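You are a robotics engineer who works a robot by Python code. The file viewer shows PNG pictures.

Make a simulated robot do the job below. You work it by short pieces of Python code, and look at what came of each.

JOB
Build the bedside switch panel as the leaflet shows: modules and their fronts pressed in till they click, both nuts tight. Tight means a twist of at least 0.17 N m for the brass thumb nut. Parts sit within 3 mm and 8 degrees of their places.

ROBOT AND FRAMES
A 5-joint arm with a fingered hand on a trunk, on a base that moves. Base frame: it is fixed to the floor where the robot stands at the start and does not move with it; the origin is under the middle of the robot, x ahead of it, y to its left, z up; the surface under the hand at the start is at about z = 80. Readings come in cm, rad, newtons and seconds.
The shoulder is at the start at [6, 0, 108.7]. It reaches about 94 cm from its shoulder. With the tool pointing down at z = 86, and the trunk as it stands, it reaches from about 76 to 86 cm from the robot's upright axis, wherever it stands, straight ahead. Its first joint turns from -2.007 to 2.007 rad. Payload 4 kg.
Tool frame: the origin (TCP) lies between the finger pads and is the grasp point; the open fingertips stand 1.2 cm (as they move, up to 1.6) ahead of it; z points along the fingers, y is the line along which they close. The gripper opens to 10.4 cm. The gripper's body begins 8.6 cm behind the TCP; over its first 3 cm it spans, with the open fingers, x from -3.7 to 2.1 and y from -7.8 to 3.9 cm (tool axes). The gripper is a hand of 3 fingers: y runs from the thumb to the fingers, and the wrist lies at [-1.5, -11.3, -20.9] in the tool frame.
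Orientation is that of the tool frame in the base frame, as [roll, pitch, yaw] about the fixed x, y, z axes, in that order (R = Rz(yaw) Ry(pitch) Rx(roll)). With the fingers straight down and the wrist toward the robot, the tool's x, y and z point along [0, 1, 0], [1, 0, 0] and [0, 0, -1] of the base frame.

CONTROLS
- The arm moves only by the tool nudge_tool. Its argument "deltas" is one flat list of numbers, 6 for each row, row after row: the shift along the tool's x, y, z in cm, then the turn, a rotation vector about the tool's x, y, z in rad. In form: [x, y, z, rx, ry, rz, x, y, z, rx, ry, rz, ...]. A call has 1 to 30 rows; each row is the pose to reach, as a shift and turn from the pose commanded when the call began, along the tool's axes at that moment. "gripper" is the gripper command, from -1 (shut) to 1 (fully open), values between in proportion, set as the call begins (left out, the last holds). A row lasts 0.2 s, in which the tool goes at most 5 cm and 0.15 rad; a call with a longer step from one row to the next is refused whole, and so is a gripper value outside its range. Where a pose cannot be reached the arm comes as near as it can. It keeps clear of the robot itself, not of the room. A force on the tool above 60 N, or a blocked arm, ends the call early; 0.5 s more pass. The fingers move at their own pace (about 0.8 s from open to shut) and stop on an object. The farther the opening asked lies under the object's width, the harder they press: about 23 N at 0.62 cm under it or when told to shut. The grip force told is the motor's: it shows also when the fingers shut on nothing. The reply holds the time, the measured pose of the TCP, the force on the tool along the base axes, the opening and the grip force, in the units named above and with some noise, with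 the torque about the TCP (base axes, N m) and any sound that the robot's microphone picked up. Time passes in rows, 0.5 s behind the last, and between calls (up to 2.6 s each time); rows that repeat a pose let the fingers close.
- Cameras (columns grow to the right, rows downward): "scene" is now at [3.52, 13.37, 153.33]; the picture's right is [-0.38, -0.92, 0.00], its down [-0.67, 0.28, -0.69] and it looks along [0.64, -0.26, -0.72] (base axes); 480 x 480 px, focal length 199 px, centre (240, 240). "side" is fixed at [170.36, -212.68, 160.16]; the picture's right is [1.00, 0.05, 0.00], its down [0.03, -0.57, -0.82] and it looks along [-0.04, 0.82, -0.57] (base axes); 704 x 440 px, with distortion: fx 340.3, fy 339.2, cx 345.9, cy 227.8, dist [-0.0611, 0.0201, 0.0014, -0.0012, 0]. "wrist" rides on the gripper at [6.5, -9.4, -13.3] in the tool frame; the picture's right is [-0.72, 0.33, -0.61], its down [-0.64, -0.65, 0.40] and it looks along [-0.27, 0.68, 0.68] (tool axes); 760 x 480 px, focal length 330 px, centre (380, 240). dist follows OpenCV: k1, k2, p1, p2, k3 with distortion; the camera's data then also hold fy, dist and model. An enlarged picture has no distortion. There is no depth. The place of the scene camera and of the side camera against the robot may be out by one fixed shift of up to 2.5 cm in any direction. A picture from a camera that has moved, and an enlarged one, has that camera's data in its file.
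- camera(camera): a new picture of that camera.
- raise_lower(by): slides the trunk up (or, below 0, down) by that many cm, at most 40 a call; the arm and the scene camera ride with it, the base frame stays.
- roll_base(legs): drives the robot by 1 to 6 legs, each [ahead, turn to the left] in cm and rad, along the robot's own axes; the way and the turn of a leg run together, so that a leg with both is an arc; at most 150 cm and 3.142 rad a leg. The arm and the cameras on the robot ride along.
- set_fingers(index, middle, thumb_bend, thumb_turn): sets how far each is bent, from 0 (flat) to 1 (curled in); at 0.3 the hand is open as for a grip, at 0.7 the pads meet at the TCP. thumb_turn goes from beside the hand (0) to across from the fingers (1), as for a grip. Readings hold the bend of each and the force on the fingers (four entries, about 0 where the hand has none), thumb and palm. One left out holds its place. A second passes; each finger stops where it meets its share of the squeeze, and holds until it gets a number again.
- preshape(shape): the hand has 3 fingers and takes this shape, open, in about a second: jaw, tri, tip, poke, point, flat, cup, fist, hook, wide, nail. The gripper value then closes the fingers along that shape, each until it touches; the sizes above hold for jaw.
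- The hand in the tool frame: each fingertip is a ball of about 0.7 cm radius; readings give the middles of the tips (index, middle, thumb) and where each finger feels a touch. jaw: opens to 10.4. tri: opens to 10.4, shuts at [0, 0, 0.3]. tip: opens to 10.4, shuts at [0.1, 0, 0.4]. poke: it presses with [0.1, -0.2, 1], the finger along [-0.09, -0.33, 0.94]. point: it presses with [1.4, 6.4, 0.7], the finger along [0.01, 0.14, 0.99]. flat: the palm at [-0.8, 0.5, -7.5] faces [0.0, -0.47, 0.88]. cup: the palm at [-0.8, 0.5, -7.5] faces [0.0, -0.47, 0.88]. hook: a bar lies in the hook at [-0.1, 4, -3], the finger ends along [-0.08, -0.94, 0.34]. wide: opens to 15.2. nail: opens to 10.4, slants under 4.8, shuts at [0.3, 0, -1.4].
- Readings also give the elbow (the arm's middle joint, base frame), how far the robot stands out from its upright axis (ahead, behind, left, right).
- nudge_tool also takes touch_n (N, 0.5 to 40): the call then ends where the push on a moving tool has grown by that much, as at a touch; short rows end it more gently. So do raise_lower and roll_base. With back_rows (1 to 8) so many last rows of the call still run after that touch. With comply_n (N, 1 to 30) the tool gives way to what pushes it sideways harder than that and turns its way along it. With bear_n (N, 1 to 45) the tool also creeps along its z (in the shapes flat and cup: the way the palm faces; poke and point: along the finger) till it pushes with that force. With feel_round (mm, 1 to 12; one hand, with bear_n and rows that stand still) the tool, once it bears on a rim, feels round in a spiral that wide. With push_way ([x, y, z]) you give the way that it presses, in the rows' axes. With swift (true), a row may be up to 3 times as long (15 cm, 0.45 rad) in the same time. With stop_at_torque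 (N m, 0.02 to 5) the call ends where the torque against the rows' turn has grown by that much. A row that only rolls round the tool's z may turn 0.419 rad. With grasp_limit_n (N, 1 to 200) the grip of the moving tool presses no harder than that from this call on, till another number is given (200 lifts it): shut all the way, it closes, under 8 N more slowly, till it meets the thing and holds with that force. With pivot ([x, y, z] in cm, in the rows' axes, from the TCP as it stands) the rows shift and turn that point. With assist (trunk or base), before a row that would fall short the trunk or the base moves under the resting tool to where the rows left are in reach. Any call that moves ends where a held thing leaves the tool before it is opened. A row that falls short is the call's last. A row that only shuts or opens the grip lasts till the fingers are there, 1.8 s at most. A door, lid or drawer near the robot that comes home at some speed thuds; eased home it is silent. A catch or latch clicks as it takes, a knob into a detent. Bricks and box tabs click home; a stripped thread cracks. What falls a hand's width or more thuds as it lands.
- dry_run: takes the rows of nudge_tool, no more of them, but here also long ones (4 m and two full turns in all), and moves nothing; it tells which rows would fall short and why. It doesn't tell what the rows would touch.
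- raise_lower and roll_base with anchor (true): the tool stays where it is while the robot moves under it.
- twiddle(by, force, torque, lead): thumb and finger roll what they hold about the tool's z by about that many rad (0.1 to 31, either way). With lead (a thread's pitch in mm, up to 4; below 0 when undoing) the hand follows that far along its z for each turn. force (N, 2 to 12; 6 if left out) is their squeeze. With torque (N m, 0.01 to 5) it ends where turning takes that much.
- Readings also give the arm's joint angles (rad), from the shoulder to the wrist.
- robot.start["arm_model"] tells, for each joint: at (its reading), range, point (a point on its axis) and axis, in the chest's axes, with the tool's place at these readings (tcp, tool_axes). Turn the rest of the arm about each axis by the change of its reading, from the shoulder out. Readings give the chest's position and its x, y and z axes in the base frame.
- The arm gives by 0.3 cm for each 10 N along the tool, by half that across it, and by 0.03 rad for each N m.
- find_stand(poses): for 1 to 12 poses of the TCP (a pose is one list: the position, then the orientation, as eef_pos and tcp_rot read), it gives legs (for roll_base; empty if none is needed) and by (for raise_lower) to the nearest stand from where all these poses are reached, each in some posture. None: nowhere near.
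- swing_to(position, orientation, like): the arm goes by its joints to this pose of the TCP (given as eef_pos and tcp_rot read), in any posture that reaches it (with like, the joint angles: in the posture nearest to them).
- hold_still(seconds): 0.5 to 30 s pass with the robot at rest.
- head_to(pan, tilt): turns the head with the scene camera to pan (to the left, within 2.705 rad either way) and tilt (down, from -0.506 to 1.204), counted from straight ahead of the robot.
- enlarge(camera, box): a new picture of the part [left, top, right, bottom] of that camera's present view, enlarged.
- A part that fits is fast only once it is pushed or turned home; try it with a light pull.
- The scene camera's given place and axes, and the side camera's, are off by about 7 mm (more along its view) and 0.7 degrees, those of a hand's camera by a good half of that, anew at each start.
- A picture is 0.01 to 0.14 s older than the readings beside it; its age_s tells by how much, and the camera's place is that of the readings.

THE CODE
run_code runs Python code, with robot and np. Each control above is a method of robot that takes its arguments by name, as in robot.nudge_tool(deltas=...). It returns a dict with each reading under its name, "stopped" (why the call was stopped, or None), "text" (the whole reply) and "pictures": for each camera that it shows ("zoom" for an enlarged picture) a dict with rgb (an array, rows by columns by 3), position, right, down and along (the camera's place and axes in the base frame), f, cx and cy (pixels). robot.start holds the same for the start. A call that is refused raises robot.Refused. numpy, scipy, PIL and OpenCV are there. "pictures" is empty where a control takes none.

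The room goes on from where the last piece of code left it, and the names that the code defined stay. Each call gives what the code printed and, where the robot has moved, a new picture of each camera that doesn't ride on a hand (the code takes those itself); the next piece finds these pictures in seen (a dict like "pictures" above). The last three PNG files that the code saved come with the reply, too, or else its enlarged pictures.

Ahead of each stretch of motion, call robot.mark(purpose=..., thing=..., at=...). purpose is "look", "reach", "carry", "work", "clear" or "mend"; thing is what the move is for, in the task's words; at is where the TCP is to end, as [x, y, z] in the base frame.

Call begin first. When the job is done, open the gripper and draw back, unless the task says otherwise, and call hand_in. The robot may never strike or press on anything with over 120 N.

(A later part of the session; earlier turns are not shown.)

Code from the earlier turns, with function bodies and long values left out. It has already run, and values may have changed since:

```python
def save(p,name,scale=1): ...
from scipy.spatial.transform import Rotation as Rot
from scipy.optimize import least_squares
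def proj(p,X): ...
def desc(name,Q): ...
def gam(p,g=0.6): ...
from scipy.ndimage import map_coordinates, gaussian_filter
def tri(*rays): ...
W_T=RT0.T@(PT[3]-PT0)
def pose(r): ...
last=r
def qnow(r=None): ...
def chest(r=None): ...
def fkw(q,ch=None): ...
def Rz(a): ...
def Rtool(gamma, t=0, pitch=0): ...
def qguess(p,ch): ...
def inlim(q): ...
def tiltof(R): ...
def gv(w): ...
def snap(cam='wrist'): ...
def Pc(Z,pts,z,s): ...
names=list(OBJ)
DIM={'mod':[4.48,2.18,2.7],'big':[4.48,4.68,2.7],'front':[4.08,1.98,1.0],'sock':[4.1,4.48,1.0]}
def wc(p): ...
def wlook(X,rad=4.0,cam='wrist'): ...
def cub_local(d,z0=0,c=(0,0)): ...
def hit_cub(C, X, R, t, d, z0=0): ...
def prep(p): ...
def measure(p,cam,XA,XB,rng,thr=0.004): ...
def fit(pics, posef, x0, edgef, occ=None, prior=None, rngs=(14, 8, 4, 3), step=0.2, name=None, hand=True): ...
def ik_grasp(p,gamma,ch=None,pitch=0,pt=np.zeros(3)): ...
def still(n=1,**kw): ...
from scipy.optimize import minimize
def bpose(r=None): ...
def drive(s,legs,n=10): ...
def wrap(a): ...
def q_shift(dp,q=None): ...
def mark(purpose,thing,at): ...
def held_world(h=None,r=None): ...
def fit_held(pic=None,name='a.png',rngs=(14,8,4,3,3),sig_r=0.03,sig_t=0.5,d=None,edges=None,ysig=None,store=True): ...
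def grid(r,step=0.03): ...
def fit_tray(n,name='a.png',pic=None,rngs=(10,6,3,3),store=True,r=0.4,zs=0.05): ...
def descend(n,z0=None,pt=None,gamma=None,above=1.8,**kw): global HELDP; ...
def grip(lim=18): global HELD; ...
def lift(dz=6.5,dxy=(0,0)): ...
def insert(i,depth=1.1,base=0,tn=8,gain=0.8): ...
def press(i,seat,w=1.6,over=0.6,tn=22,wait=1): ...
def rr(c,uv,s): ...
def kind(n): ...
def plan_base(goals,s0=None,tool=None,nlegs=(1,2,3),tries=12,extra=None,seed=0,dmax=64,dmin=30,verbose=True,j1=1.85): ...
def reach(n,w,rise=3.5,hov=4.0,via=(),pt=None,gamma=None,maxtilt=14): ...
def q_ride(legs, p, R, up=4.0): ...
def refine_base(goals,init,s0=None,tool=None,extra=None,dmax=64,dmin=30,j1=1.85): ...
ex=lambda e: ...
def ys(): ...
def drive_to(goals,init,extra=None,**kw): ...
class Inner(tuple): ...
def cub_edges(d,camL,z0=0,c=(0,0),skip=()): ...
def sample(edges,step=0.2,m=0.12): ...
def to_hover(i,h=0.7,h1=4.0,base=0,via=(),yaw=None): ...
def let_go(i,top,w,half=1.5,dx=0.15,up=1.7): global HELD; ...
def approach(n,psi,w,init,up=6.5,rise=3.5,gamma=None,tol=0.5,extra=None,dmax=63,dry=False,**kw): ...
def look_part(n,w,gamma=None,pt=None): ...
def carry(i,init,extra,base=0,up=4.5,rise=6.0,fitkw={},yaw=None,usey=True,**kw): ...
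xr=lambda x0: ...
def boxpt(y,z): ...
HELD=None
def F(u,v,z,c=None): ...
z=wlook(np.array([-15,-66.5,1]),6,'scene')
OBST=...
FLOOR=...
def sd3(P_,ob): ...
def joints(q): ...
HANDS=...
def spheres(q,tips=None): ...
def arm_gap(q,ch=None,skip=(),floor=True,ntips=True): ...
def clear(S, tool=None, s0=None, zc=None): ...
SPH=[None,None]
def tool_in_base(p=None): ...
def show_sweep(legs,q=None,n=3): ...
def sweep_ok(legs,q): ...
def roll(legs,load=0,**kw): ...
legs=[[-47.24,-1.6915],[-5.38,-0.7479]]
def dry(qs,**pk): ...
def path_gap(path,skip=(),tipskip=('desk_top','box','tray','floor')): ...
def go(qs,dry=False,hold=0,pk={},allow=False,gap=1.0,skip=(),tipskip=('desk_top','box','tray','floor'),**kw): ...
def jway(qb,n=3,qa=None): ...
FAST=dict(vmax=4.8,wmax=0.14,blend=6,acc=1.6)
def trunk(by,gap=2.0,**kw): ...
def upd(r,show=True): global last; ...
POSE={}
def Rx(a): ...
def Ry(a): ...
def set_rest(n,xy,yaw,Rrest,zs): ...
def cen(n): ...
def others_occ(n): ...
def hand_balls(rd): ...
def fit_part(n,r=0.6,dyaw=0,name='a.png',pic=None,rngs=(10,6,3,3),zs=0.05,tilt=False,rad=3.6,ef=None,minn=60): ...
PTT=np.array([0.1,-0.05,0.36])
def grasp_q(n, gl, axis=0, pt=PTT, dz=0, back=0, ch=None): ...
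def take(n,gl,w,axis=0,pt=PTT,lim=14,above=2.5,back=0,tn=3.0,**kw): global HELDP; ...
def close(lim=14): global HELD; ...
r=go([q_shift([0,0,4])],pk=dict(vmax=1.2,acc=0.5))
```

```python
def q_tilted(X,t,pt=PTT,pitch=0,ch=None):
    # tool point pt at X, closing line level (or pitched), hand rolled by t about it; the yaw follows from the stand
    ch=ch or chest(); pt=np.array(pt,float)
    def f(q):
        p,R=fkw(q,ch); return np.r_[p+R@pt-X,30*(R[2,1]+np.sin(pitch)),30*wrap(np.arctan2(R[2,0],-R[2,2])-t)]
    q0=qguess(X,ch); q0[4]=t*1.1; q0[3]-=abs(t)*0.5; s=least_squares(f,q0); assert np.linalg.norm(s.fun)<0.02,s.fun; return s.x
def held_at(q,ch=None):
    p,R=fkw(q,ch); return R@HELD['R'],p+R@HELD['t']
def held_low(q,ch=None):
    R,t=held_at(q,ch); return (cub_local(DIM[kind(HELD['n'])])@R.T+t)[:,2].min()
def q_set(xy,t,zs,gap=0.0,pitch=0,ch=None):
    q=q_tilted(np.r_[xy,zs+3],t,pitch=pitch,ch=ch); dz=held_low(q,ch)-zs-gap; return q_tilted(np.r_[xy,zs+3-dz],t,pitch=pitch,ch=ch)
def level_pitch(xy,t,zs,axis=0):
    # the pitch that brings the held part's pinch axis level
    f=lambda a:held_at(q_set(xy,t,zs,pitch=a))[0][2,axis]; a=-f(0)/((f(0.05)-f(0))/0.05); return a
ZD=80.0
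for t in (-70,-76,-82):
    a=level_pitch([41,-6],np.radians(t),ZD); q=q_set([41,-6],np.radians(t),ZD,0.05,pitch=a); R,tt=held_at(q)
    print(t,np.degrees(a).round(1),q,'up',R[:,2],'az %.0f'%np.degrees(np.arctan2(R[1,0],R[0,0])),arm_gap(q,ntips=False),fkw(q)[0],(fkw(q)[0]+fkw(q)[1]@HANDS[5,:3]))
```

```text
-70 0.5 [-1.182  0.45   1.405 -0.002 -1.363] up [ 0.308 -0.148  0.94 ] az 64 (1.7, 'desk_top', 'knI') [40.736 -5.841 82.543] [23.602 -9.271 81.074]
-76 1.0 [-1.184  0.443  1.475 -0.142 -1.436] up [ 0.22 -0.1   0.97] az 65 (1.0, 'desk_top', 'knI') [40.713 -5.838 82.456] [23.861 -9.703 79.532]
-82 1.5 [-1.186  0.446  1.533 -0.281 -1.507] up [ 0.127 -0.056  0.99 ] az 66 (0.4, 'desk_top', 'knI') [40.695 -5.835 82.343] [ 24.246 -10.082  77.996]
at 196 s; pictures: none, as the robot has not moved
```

```python
T_=np.radians(-74); XY=np.array([41,-6.]); a=level_pitch(XY,T_,ZD)
qf=q_set(XY,T_,ZD,1.2,pitch=a); qh=q_set(XY-[2,1],T_,ZD,8,pitch=a)
q1=q_tilted(np.array([-12,-70,30.]),0); q2=q_tilted(np.array([3,-62,78.]),np.radians(-15)); q3=q_tilted(np.array([24,-32,94.]),np.radians(-55))
mark('mend','teal module',fkw(qf)[0])
go([q1,q2],pk=dict(FAST,vend=2.5))
go([q3,qh,qf],pk=dict(FAST,blend=4,vend=0.5))
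print(last['finger forces']); ph,_,_=fit_held(ysig=ys(),sig_r=0.1,rngs=(20,12,6,3,3)); print(held_world()[0][:,2],held_low(qnow()))
save(gam(wlook(pose(last)[0]+[-6,0,0],13,'side')),'b.png',1.5)
```

```text
t200 p[3.01, -62.06, 78.16] F[0.2, 0.0, 0.1] w3.83 g16 touch: [[0.09, 2.23, 0.31], None, [-0.08, -2.28, 0.33]]
t205 p[40.63, -5.8, 83.51] F[0.3, -1.0, -0.1] w3.84 g16 touch: [[0.0, 2.15, 0.37], None, [0.04, -2.37, 0.38]]
[15.5, 0.0, 0.1, 0.0, 15.4, 0.1]
held: grip pt [-0.04  -0.111  0.52 ] change [0.05  0.078 0.113] [-3.435  1.891 -1.422] 158 0.91
[ 0.286 -0.103  0.953] 80.96217676386054
at 205 s; pictures: scene, side, a.png, b.png
```

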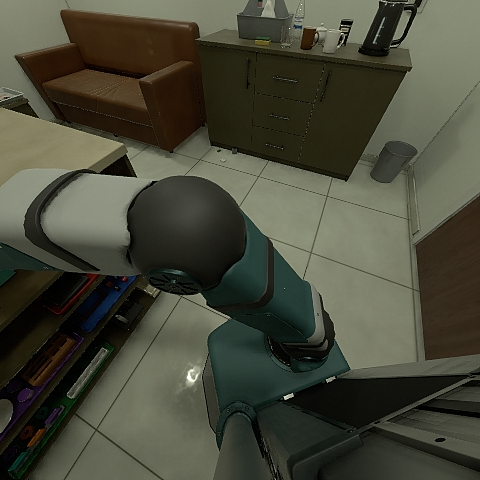

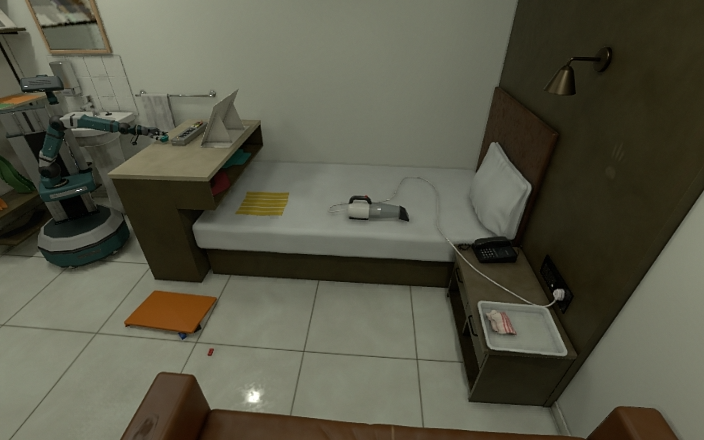

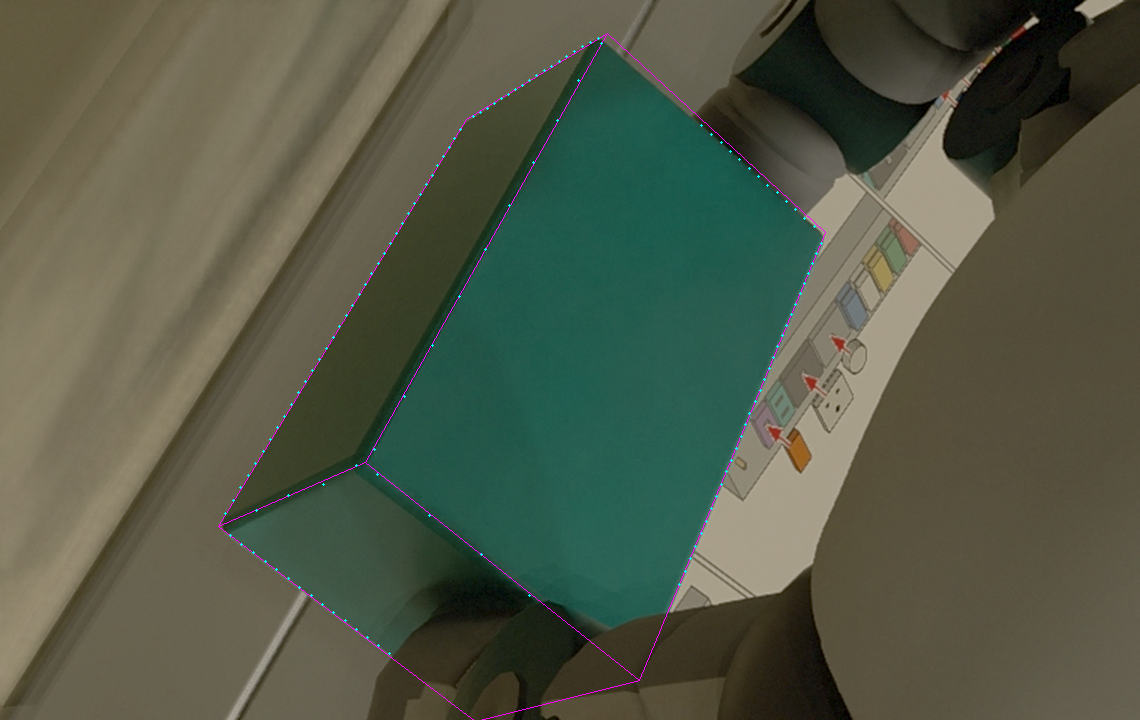

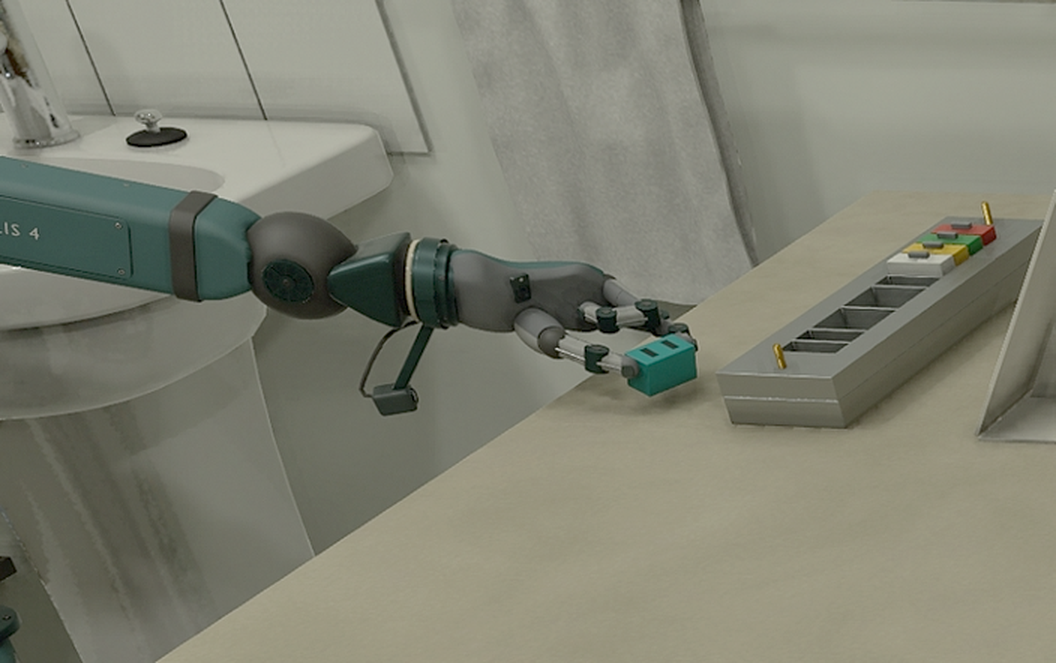

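```python
def set_down(depth,tn=2.0,gap=0.3):
    return go([q_shift([0,0,-depth])],touch_n=tn,gap=gap,pk=dict(vmax=0.25,vend=0.2,acc=0.25))
def release(w,n=2):
    global HELD
    if HELD and HELD['n'] in ALLP: POSE[HELD['n']]=held_world()
    HELD=None; return still(n,gripper=gv(w))
ALLP=names+['plate','knob','nutA','nutB']
set_down(1.2)
release(7.0)
p,R=pose(last); go([q_shift([0,0,3.5]-R[:,2]*1.0),q_shift([0,0,7]-R[:,2]*6)],gap=0.2,pk=dict(vmax=2.5,acc=0.7,blend=2))
c=cen('teal'); set_rest('teal',c[:2],np.arctan2(POSE['teal'][0][1,0],POSE['teal'][0][0,0]),np.eye(3),ZD)
p=fit_part('teal',r=0.9,dyaw=6)
```

```text
t206 p[40.54, -5.77, 82.46] F[-0.4, 0.8, 1.3] w3.83 g16 touch: [[0.03, 2.07, 0.49], None, [-0.12, -2.42, 0.27]]
t208 p[40.74, -5.9, 82.23] F[0.16, 0.03, 0.68] w7.12 g0
t210 p[35.27, -3.77, 90.96] F[-0.6, 0.2, -0.4] w7.12 g0
teal centre [40.114 -5.871 81.401] moved [-0.622  0.093  0.051] turn [1.9] x axis az 70.8 191 0.92
at 210 s; pictures: scene, side, a.png
```

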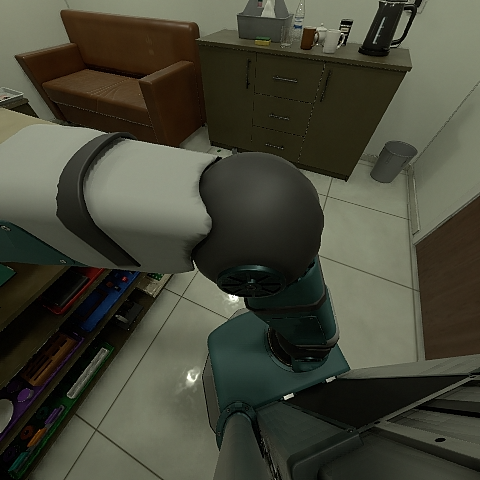

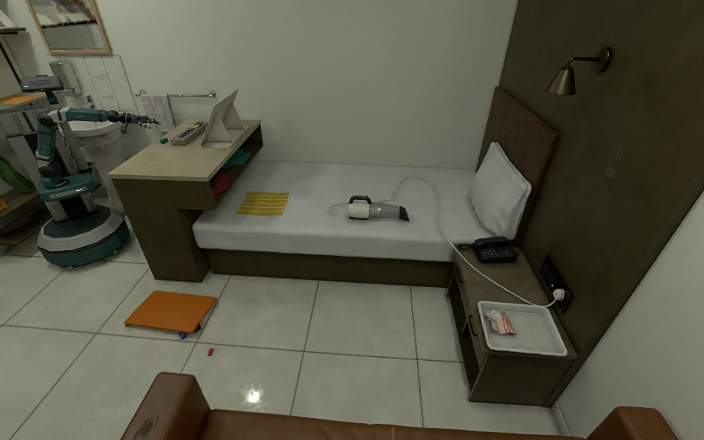

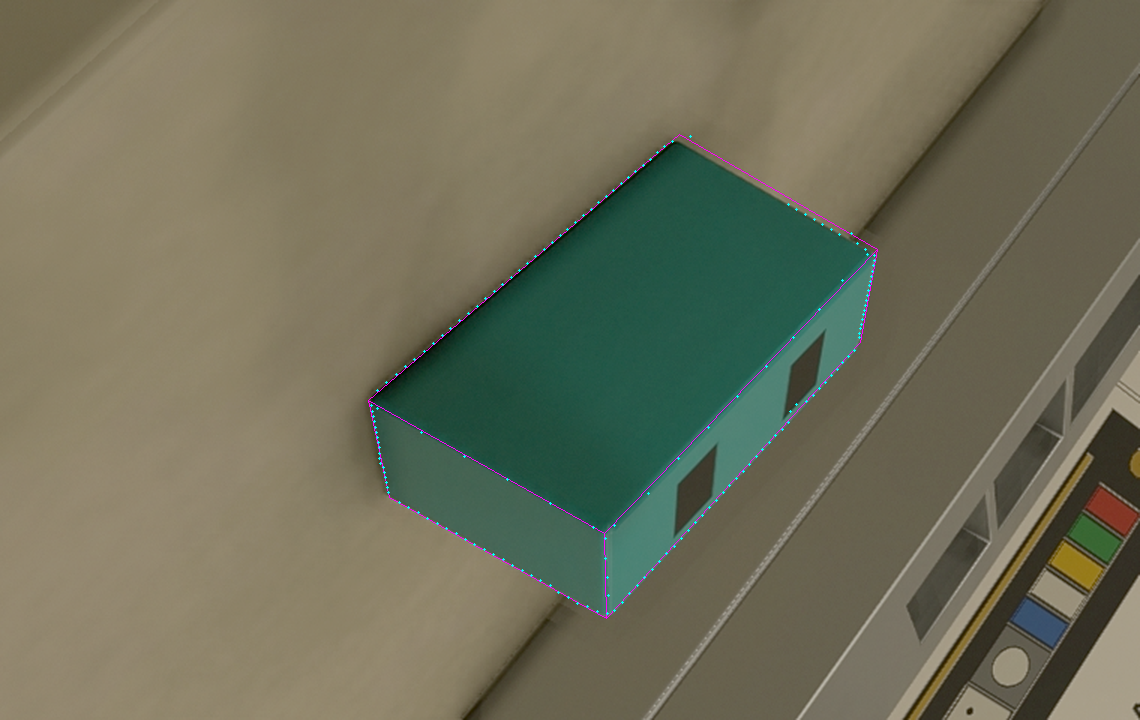

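```python
def q_local(az,rad,z,t=0,pitch=0):
    # posture with the TCP at this azimuth and radius from the shoulder (robot's axes) and this height over the floor
    zc=chest()[0][2]; ch=(np.array([0,0,zc]),np.eye(3)); return q_tilted(np.array([6+rad*np.cos(az),rad*np.sin(az),z]),t,pitch=pitch,ch=ch)
def plan_goto(xy,h,init,q=None,htol=0.15,ptol=2):
    s0=bpose(); q=qnow() if q is None else q; SPH[1]=None
    def L(x): return x.reshape(-1,2)*[30,1]
    def cons(x):
        S=drive(s0,L(x),14); e=S[-1]; return np.r_[clear(S[1:],q,s0)/10,(ptol**2-((e[:2]-xy)**2).sum())/50,htol-wrap(e[2]-h),htol+wrap(e[2]-h)]
    cost=lambda x:np.sqrt(L(x)[:,0]**2+(28*L(x)[:,1])**2+0.25).sum()/30
    s=minimize(cost,(np.array(init,float)/[30,1]).ravel(),constraints=dict(type='ineq',fun=cons),method='SLSQP',options=dict(maxiter=150))
    legs=[[round(float(a),2),round(float(t),4)] for a,t in L(s.x) if abs(a)>0.15 or abs(t)>0.003]; e=drive(s0,legs)[-1]
    print('legs',legs,'viol %.3f'%cons(s.x).min(),'end',e[:2].round(1),'%.0f'%np.degrees(e[2])); return legs if cons(s.x).min()>-5e-3 else None
mark('mend','socket face',[58,-167,1.5])
qt=q_local(np.radians(-25),45,30)
qa=q_local(np.radians(35),48,88,t=np.radians(-40)); qb=q_local(np.radians(0),45,62)
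go([qa,qb,qt],pk=FAST)
legs=plan_goto(np.array([-2,-118.]),np.radians(-25),[[25,-0.6],[85,1.0]]); show_sweep(legs)
roll(legs)
S4=snap('scene'); z=wlook(np.array([60,-177,1]),22,'scene'); save(gam(z),'a.png',2); Zs4=z
z=wlook(np.array([60,-177,1]),22); save(gam(z),'b.png',1.5); Zw4=z
```

```text
Traceback (most recent call last):
  File "code82", line 17, in <module>
    go([qa,qb,qt],pk=FAST)
    ~~^^^^^^^^^^^^^^^^^^^^
  File "code75", line 9, in go
    t=robot.dry_run(deltas=rows(path)); assert 'every row is in reach' in t['text'],t['text']
                                               ^^^^^^^^^^^^^^^^^^^^^^^^^^^^^^^^^^^^
AssertionError: would fall short: row 11, 12, 13, 14, 15, 16, 17, 18, 19, 20, 21, 22, 23, 24, 25, 26, 27, 28, 29, 30 (row 11: the arm would meet the robot's body; short by 3.8 cm and 0.14 rad; another posture of the arm reaches the last pose; with assist the robot looks for a place from which the rows are in reach)
fingertips at the last pose, as now bent (base frame): [[-20.0, -73.2, 30.3], [-21.9, -68.9, 35.4], [-21.9, -64.9, 30.4]]
at 210 s; pictures: scene, side
```

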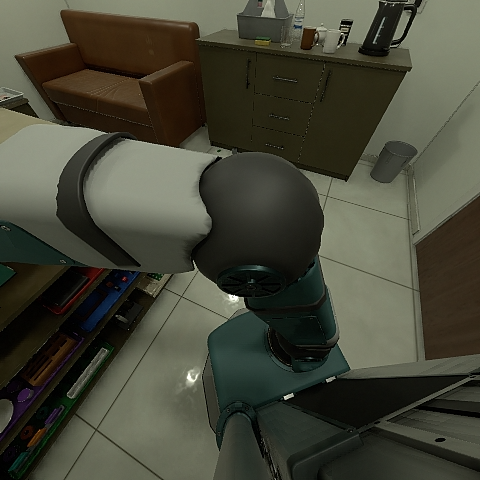

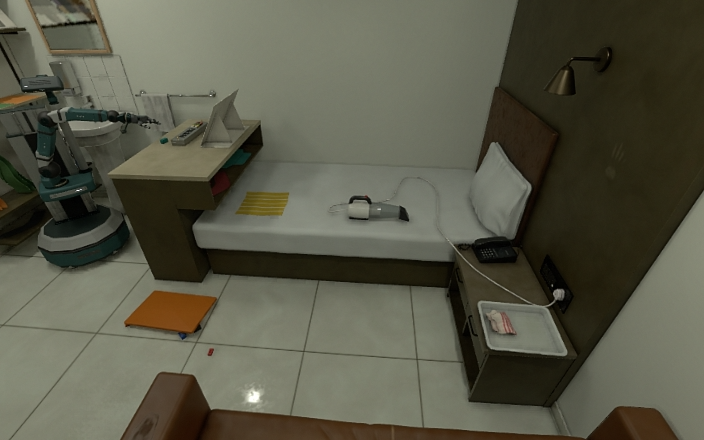

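```python
qa=q_local(np.radians(30),62,88,t=np.radians(-40)); qb=q_local(np.radians(0),58,66); qt=q_local(np.radians(-25),46,42)
go([qa,qb,qt],pk=FAST)
legs=plan_goto(np.array([-2,-118.]),np.radians(-25),[[25,-0.6],[85,1.0]]); show_sweep(legs)
roll(legs)
S4=snap('scene'); z=wlook(np.array([60,-177,1]),22,'scene'); save(gam(z),'a.png',2); Zs4=z
z=wlook(np.array([60,-177,1]),22); save(gam(z),'b.png',1.5); Zw4=z
```

```text
t216 p[-20.55, -70.13, 42.74] F[0.7, 0.5, 0.8] w7.12 g0
legs [[60.84, -0.8109], [44.72, 1.1043]] viol -0.000 end [  -1.5 -116.1] -34
  base  -36.0  -20.7  -50  tool  -20.6  -70.1 (18.0, 'own base', 'thumbIP')
  base  -25.3  -37.9  -66  tool  -23.6  -89.6 (18.0, 'own base', 'thumbIP')
  base  -19.6  -57.3  -81  tool  -31.8 -107.6 (18.0, 'own base', 'thumbIP')
  base  -19.3  -77.5  -97  tool  -44.5 -122.7 (18.0, 'own base', 'thumbIP')
  base  -18.3  -92.3  -76  tool  -25.6 -143.5 (18.0, 'own base', 'thumbIP')
  base  -12.1 -105.7  -55  tool   -0.4 -156.2 (18.0, 'own base', 'thumbIP')
  base   -1.5 -116.1  -34  tool   27.6 -158.9 (18.0, 'own base', 'thumbIP')
t222 p[29.72, -157.5, 42.61] F[-0.2, -0.1, 0.1] w7.12 g0 cut short: leg 2
base [  -0.35 -115.44] -32.1 planned [  -1.47 -116.07] -33.6 read [-0.12, -115.44, -0.559]
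at 222 s; pictures: scene, side, a.png, b.png
```

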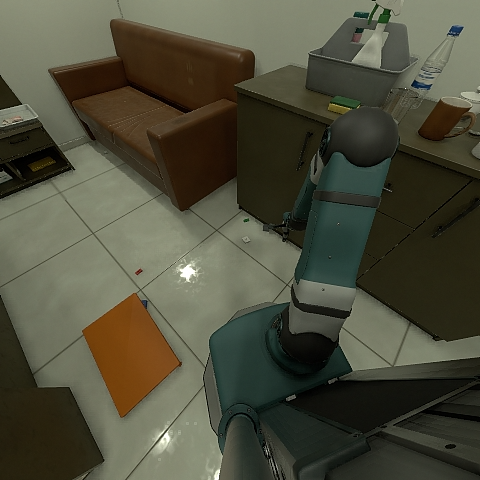

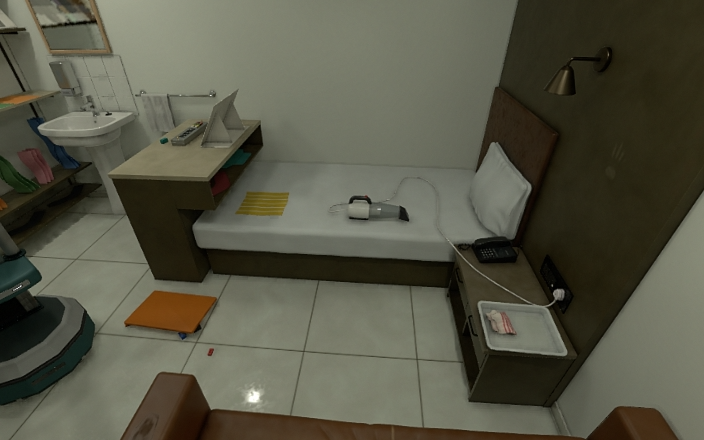

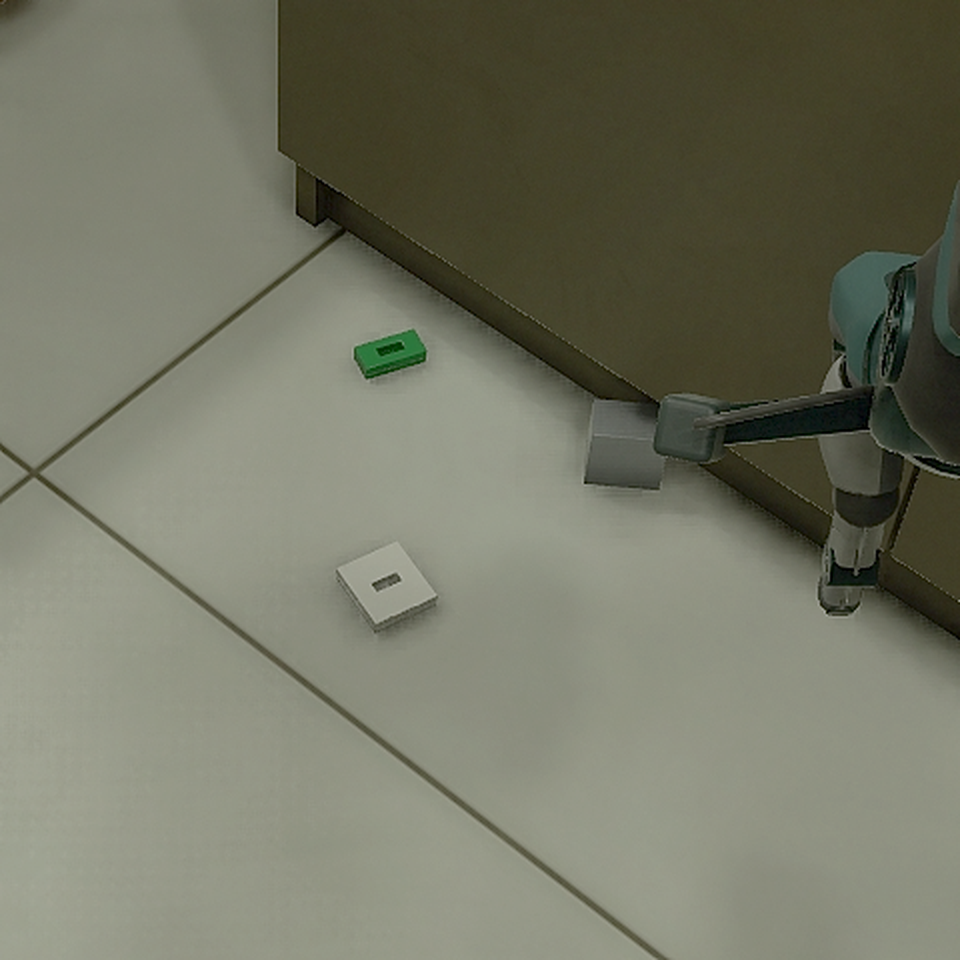

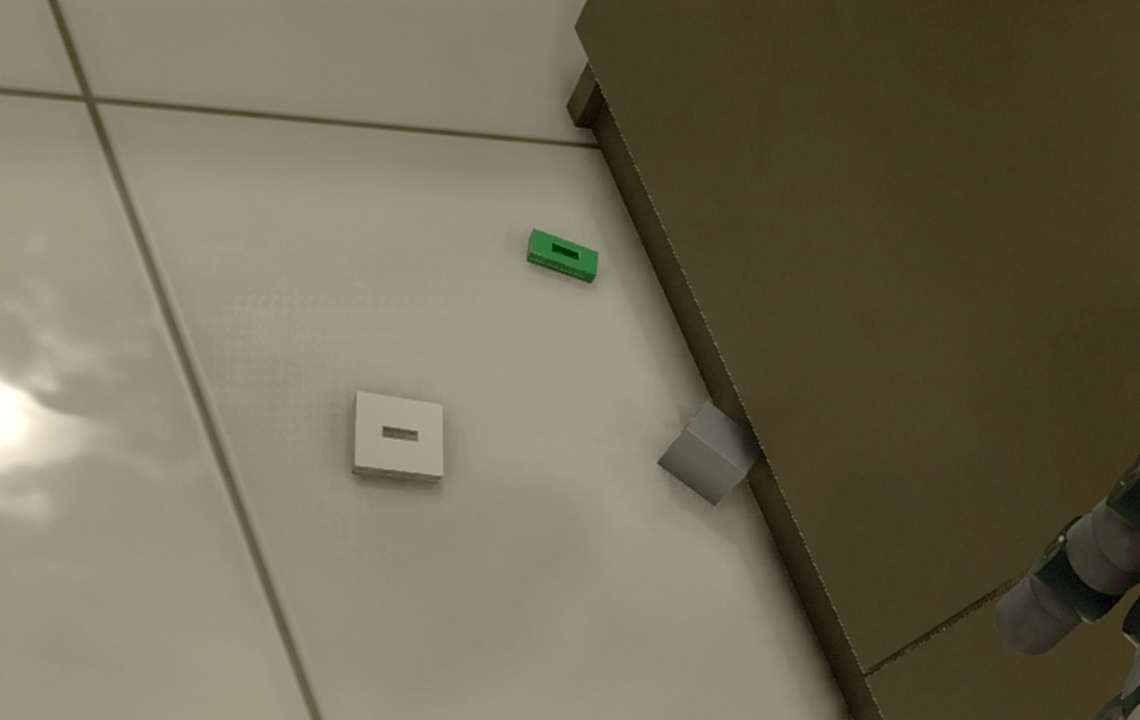

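```python
cw=wc(Zw4)
Q=Pc(cw,[(357,391),(443,405),(442,477),(353,467)],1.0,1.5); desc('socket',Q); Qs=Q
Q=Pc(cw,[(533,229),(599,253),(594,274),(528,251)],1.0,1.5); desc('green',Q); Qg=Q
print('plinth',Pc(cw,[(601,147),(715,405),(750,485),(850,715)],0,1.5).round(1).tolist(),'leg',Pc(cw,[(567,107),(576,126)],0,1.5).round(1).tolist())
print('door corner',tri(rr(cw,(575,28),1.5),rr(Zs4,(278,151),2)),'leg',tri(rr(cw,(576,126),1.5),rr(Zs4,(315,226),2)))
print('door edge',Pc(cw,[(575,28),(680,265),(765,455),(865,675)],5.5,1.5).round(1).tolist())
zg=wlook(np.array([54,-184.5,2]),4); save(gam(zg,0.5),'a.png',1.5)
zs_=wlook(np.array([54,-184.5,2]),4,'scene'); save(gam(zs_,0.5),'b.png',2)
```

```text
socket [  58.  -167.1] e1 4.09 @-109 e2 4.56 @159
green [  69.3 -180.8] e1 4.08 @-116 e2 1.89 @148
plinth [[78.6, -187.6, 0.0], [57.8, -187.1, 0.0], [51.6, -186.9, 0.0], [34.8, -186.3, 0.0]] leg [[81.9, -186.5, 0.0], [80.3, -186.5, 0.0]]
door corner (array([  82.817, -185.648,    6.381]), [0.41026499777707814, 0.4102649977770703]) leg (array([  81.573, -187.809,   -1.147]), [0.41971681393652194, 0.4197168139365225])
door edge [[83.5, -185.8, 5.5], [65.1, -185.3, 5.5], [51.3, -184.9, 5.5], [36.2, -184.6, 5.5]]
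at 222 s; pictures: a.png, b.png
```

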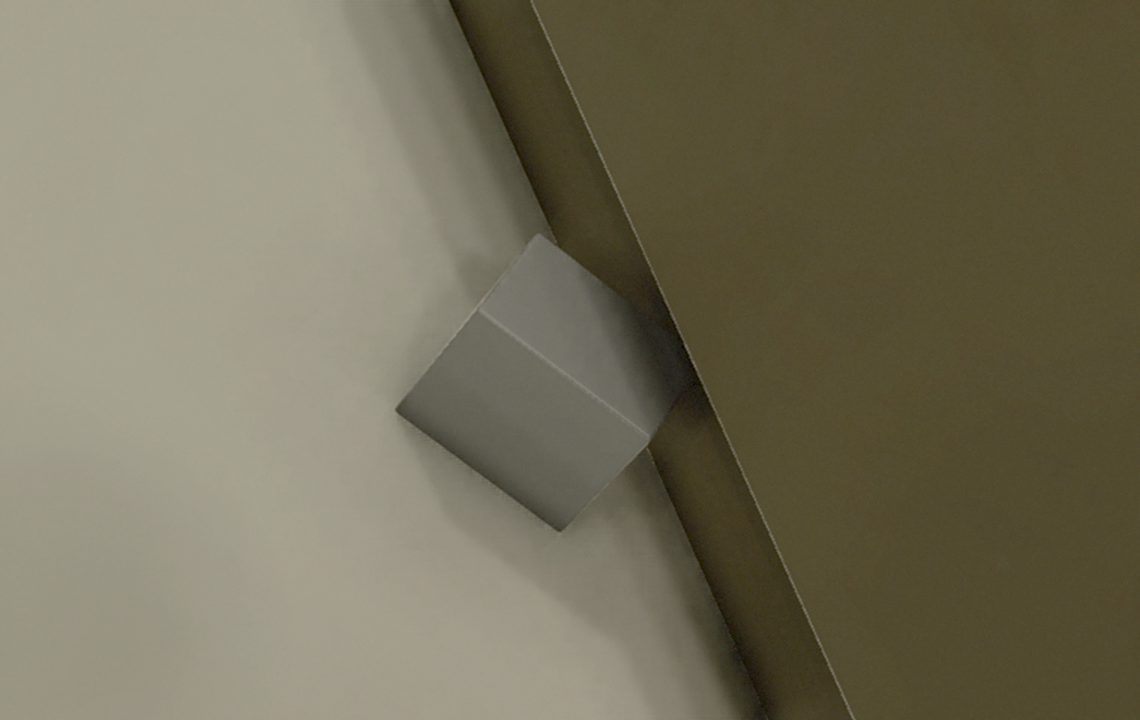

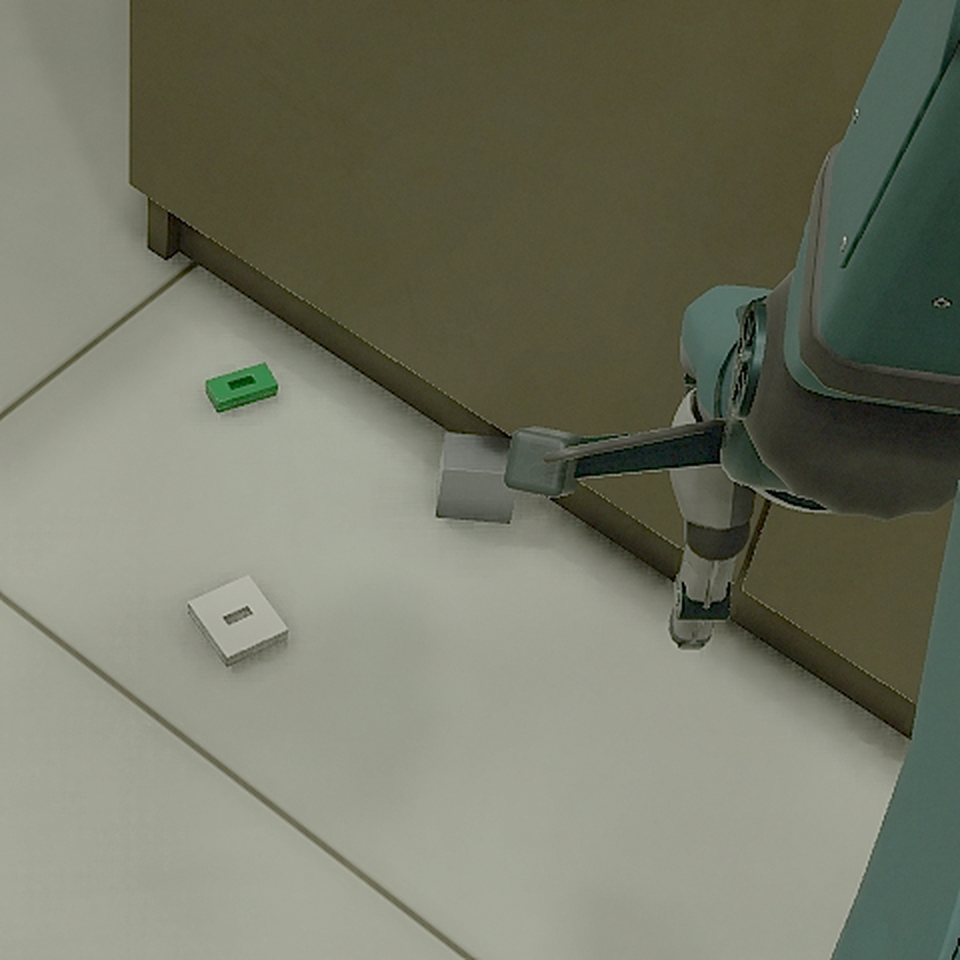

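```python
c=wc(zg); b=Pc(c,[(396,410),(560,532)],0,1.5); print(b,np.linalg.norm(b[0]-b[1]))
for h in (4.48,4.68): Q=Pc(c,[(480,308),(649,437),(694,378),(539,233)],h,1.5); desc('grey top',Q); print(Q[:2])
OBST['chest']=([(-56,-232),(84,-236),(83.5,-185.8),(-55,-182)],5.5,105); OBST['plinth']=([(-55,-230),(82,-234),(82,-187.5),(-54,-183.8)],0,6)
set_rest('socketF',Qs.mean(0)[:2],np.radians(-109),Rx(np.pi),0); p=fit_part('socketF',r=0.5,dyaw=4,name='a.png',zs=0.02,rngs=(6,4,3,2))
set_rest('greenF',Qg.mean(0)[:2],np.radians(-117),Rx(np.pi),0); p=fit_part('greenF',r=0.5,dyaw=4,name='b.png',zs=0.02,rngs=(6,4,3,2))
```

```text
[[  54.323 -181.139    0.   ]
 [  50.708 -183.673    0.   ]] 4.4142178416691324
grey top [  53.3 -183.5] e1 4.44 @-149 e2 2.40 @-55
[[  54.395 -181.244    4.48 ]
 [  50.802 -183.771    4.48 ]]
grey top [  53.2 -183.4] e1 4.42 @-149 e2 2.39 @-55
[[  54.303 -181.109    4.68 ]
 [  50.724 -183.627    4.68 ]]
socketF centre [  58.058 -167.121    0.491] moved [ 0.067 -0.022 -0.009] turn [-0.5] x axis az -109.5 197 0.86
greenF centre [  69.331 -180.881    0.493] moved [ 0.037 -0.076 -0.007] turn [0.3] x axis az -116.7 158 1.0
at 222 s; pictures: a.png, b.png
```

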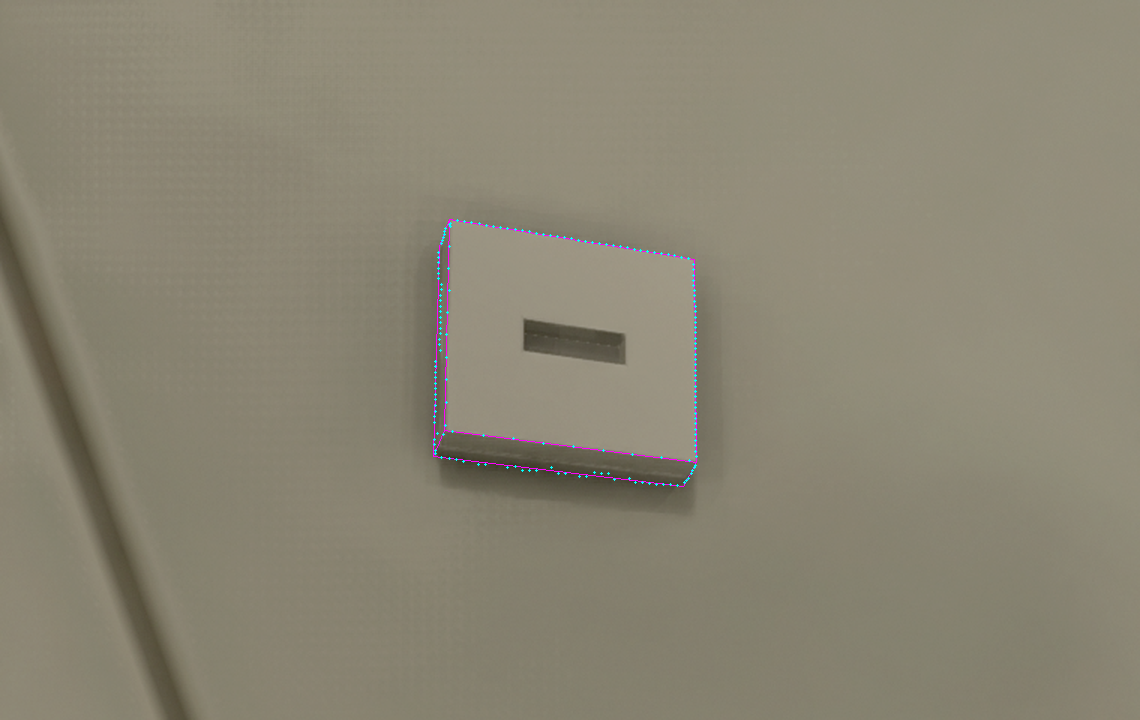

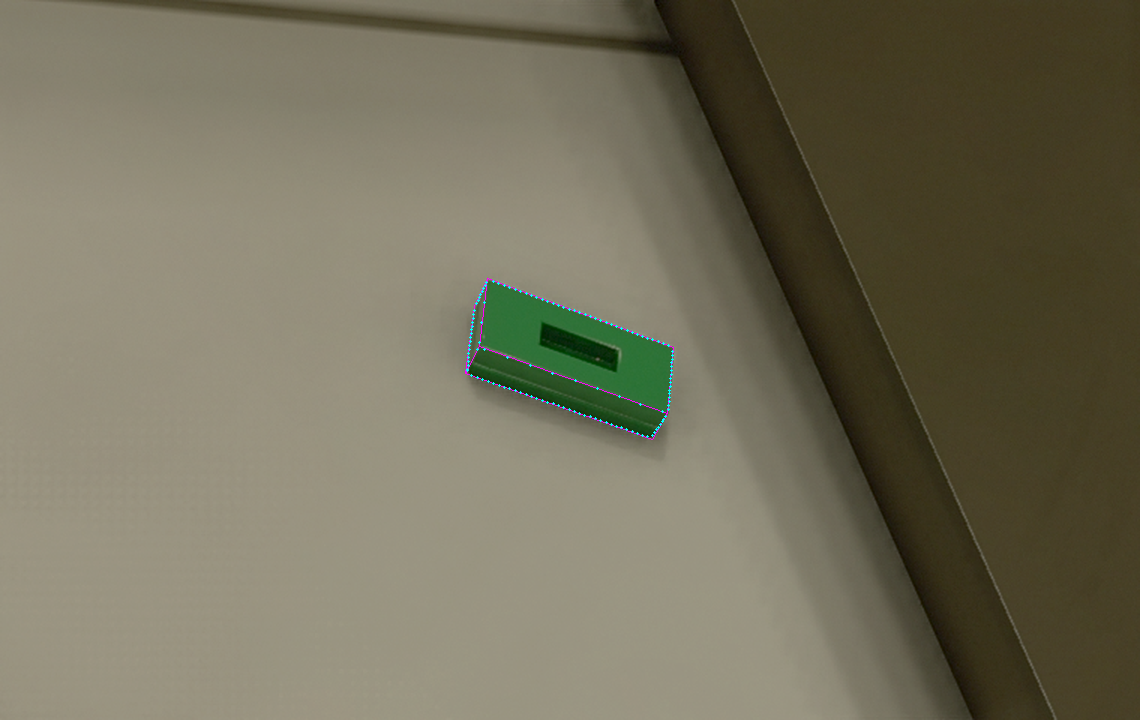

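```python
OBST['tray']=([(33.5,-93),(79,-97.5),(83,-66),(38,-63)],0,5)
FLOOR.update(socketF=(58.06,-167.1),greenF=(69.3,-180.9),grey=(53.3,-183.5))
def tilt_goal(n,gl,gamma,t):
    R,tt=POSE[n]; X=R@np.array(gl,float)+tt; Rg=Rtool(gamma,t); return X-Rg@PTT,Rg
def wrist_room(goal):
    W=goal[0]+goal[1]@W_T; return lambda e:20*max(0,35-np.linalg.norm(e[:2]-W[:2]))**2
def try_stands(goal,inits,tol=0.01,q=None,dmax=50,extra=None):
    best=None; wr=wrist_room(goal); ex=(lambda e:wr(e)+extra(e)) if extra else wr
    for init in inits:
        SPH[1]=None; l=refine_base([(*goal,tol)],init,tool=q,dmax=dmax,dmin=25,extra=ex)
        if l:
            e=drive(bpose(),l)[-1]; c=sum(np.hypot(a,28*t)+8 for a,t in l)+ex(e)
            if best is None or c<best[0]: best=(c,l)
    return best and best[1]
GL=[-1.25,0,0.1]; goal=tilt_goal('socketF',GL,np.radians(-19.5),np.radians(-44))
legs=try_stands(goal,[[[32,0.6]],[[20,0],[12,1.0]],[[28,0.1],[0,0.9]]],tol=np.radians(1))
qr=q_ride(legs,*goal,up=9); show_sweep(legs,qr); print(qr, fkw(qr)[0])
e=drive(bpose(),legs)[-1]; ch=(np.r_[e[:2],chest()[0][2]],Rz(e[2])); qg=grasp_q('socketF',GL,1,ch=ch); print(qg,tiltof(fkw(qg,ch)[1]),arm_gap(qg,ch,ntips=False)); print(dry(jway(qr)+[qg]))
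```

```text
legs [[36.86, 0.4823]] cost 806 viol -0.000 end [  34.3 -126.9] -4 [(1.0, 25.1, 57)]
legs [[28.17, 0.2449], [8.23, 0.7903]] cost 610 viol -0.000 end [  33.1 -126.7] 27 [(1.0, 28.9, 88)]
legs [[28.17, 0.2449], [8.23, 0.7903]] cost 610 viol -0.000 end [  33.1 -126.7] 27 [(1.0, 28.9, 88)]
  base   -0.4 -115.4  -32  tool  -20.9 -157.3 (-3.5, 'own base', 'wrist')
  base    7.8 -120.1  -27  tool   -9.3 -163.5 (-3.5, 'own base', 'wrist')
  base   16.3 -124.1  -23  tool    2.8 -168.7 (-3.5, 'own base', 'wrist')
  base   25.1 -127.4  -18  tool   15.3 -173.0 (-3.5, 'own base', 'wrist')
  base   27.8 -127.9   -3  tool   30.2 -174.4 (-3.5, 'own base', 'wrist')
  base   30.5 -127.6   12  tool   45.0 -172.0 (-3.5, 'own base', 'wrist')
  base   33.1 -126.7   27  tool   58.6 -165.8 (-3.5, 'own base', 'wrist')
[ 1.55   1.663  1.71  -1.19  -0.997] [ -20.941 -157.303   10.219]
[ 1.55   1.929  1.356 -1.09  -0.998] -43.025777401634436 (-3.3, 'own base', 'wrist')
would fall short: row 18, 19, 20, 21, 22 (row 18: the arm would meet the robot's body; short by 3.5 cm and 0.052 rad; no clear posture reaches the last pose from here; with assist the robot looks for a place from which the rows are in reach)
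at 222 s; pictures: scene, side
```

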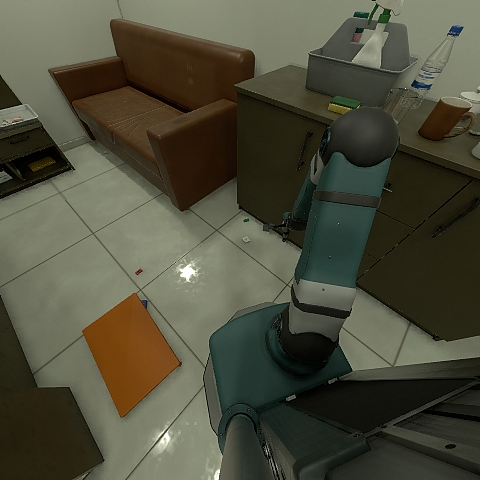

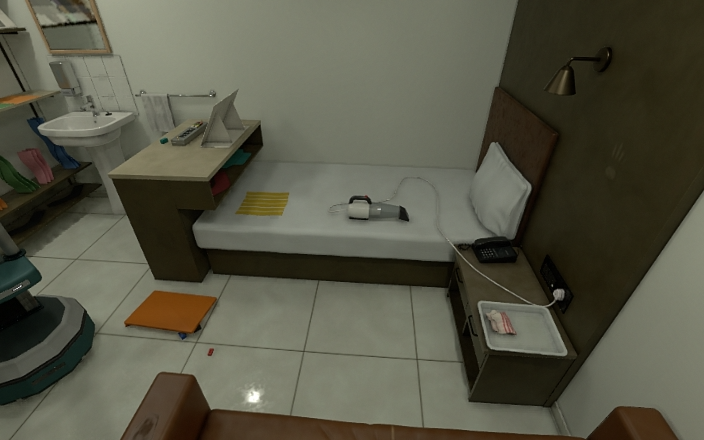

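```python
zt=wlook(np.array([58,-82,2]),32,'scene'); save(gam(zt),'a.png',2.2)
print('scene check',[ (proj(Zs4,cen(n))[0]*2).round(0) for n in('socketF','greenF')],'seen (386,583) (390,352)')
for t in (-30,-34,-38):
    goal=tilt_goal('socketF',GL,np.radians(-19.5),np.radians(t))
    legs=try_stands(goal,[[[20,0],[12,1.0]]],tol=np.radians(0.5)); e=drive(bpose(),legs)[-1]; W=goal[0]+goal[1]@W_T; print(t,np.linalg.norm(e[:2]-W[:2]))
```

```text
scene check [array([388., 605.]), array([390., 370.])] seen (386,583) (390,352)
legs [[10.94, 0.1619], [16.06, 0.1735]] cost 29 viol -0.000 end [  24.6 -125.4] -13 [(0.5, 33.7, 40)]
-30 38.46149213376817
legs [[17.1, 0.2087], [13.51, 0.2242]] cost 33 viol -0.000 end [  28.1 -126.2] -7 [(0.5, 30.7, 48)]
-34 34.948333686984284
legs [[26.65, 0.2374], [5.97, 0.801]] cost 112 viol -0.000 end [  29.5 -126.4] 27 [(0.5, 32.3, 86)]
-38 33.25266337198961
at 222 s; pictures: a.png
```

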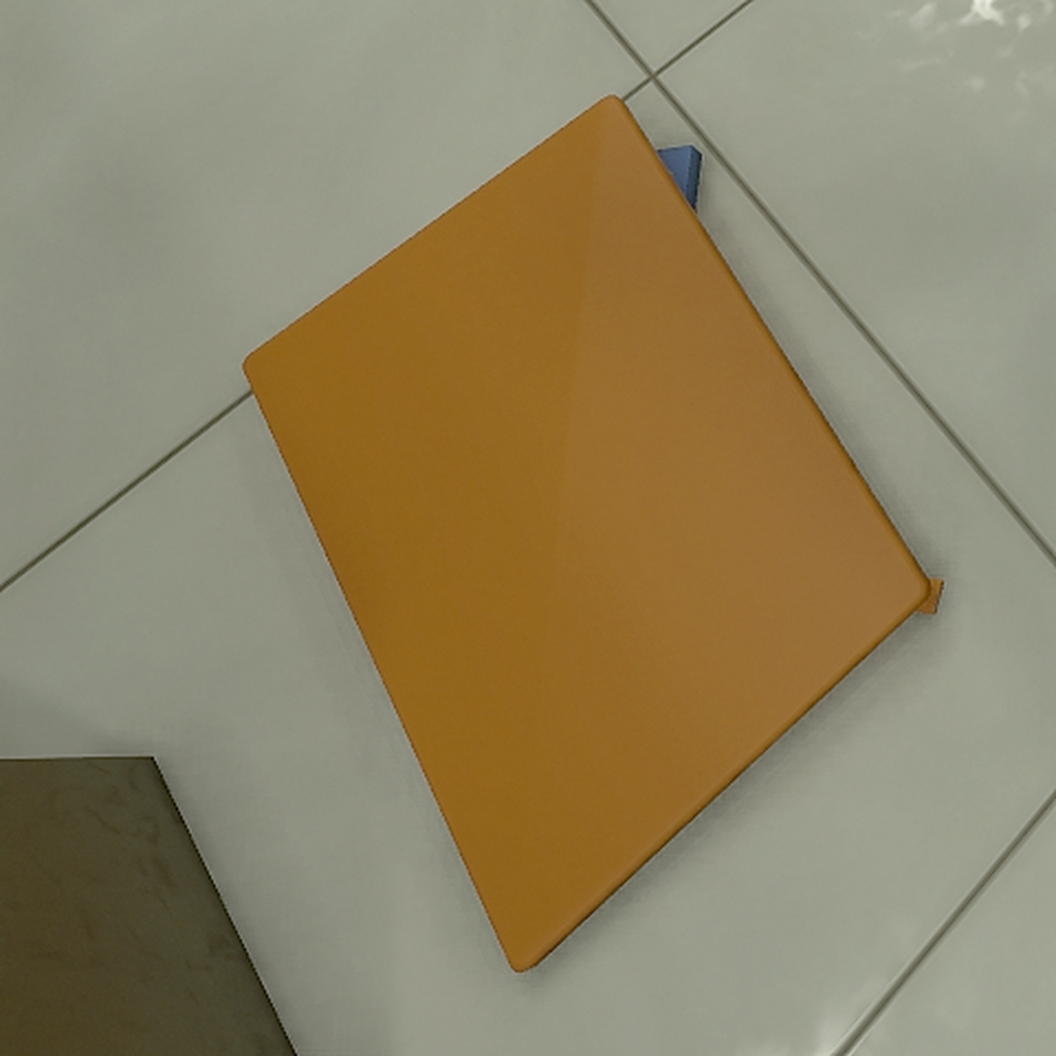

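```python
goal=tilt_goal('socketF',GL,np.radians(-19.5),np.radians(-35))
legs=try_stands(goal,[[[20,0],[12,1.0]],[[31,0.45]]],tol=np.radians(0.5),q=qnow()); show_sweep(legs)
roll(legs)
qh=grasp_q('socketF',GL,1,dz=6.5); print(qh,tiltof(fkw(qh)[1]))
go([qh],gripper=gv(6.2),pk=dict(FAST,vend=0.8))
p=fit_part('socketF',r=0.5,dyaw=3,zs=0.03)
```

```text
legs [[19.55, 0.1748], [11.25, 0.4443]] cost 38 viol -0.000 end [  28.  -126.2] 3 [(0.5, 31.4, 60)]
legs [[31.54, 0.4126]] cost 51 viol -0.000 end [  29.  -126.3] -8 [(0.5, 29.7, 48)]
  base   -0.4 -115.4  -32  tool   29.7 -157.5 (17.9, 'own base', 'thumbIP')
  base    5.3 -118.7  -29  tool   37.7 -159.0 (17.9, 'own base', 'thumbIP')
  base   11.1 -121.7  -25  tool   45.8 -160.0 (17.9, 'own base', 'thumbIP')
  base   17.0 -124.3  -22  tool   54.0 -160.5 (17.9, 'own base', 'thumbIP')
  base   20.6 -125.5  -14  tool   62.5 -155.8 (17.9, 'own base', 'thumbIP')
  base   24.3 -126.1   -5  tool   70.2 -149.9 (17.9, 'own base', 'thumbIP')
  base   28.0 -126.2    3  tool   76.9 -143.0 (17.9, 'own base', 'thumbIP')
t226 p[77.02, -142.71, 42.74] F[-0.5, 0.2, -0.5] w7.12 g0
base [  27.98 -126.01] 3.5 planned [  28.04 -126.15] 3.4 read [27.83, -126.08, 0.062]
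[ 1.048  1.674  1.621 -1.008 -0.855] -34.67437830409517
t229 p[58.55, -165.89, 7.71] F[-0.2, 0.2, -0.9] w6.29 g0
socketF centre [  57.997 -167.612    0.491] moved [-0.061 -0.491 -0.   ] turn [0.2] x axis az -109.3 204 0.9
at 229 s; pictures: scene, side, a.png
```

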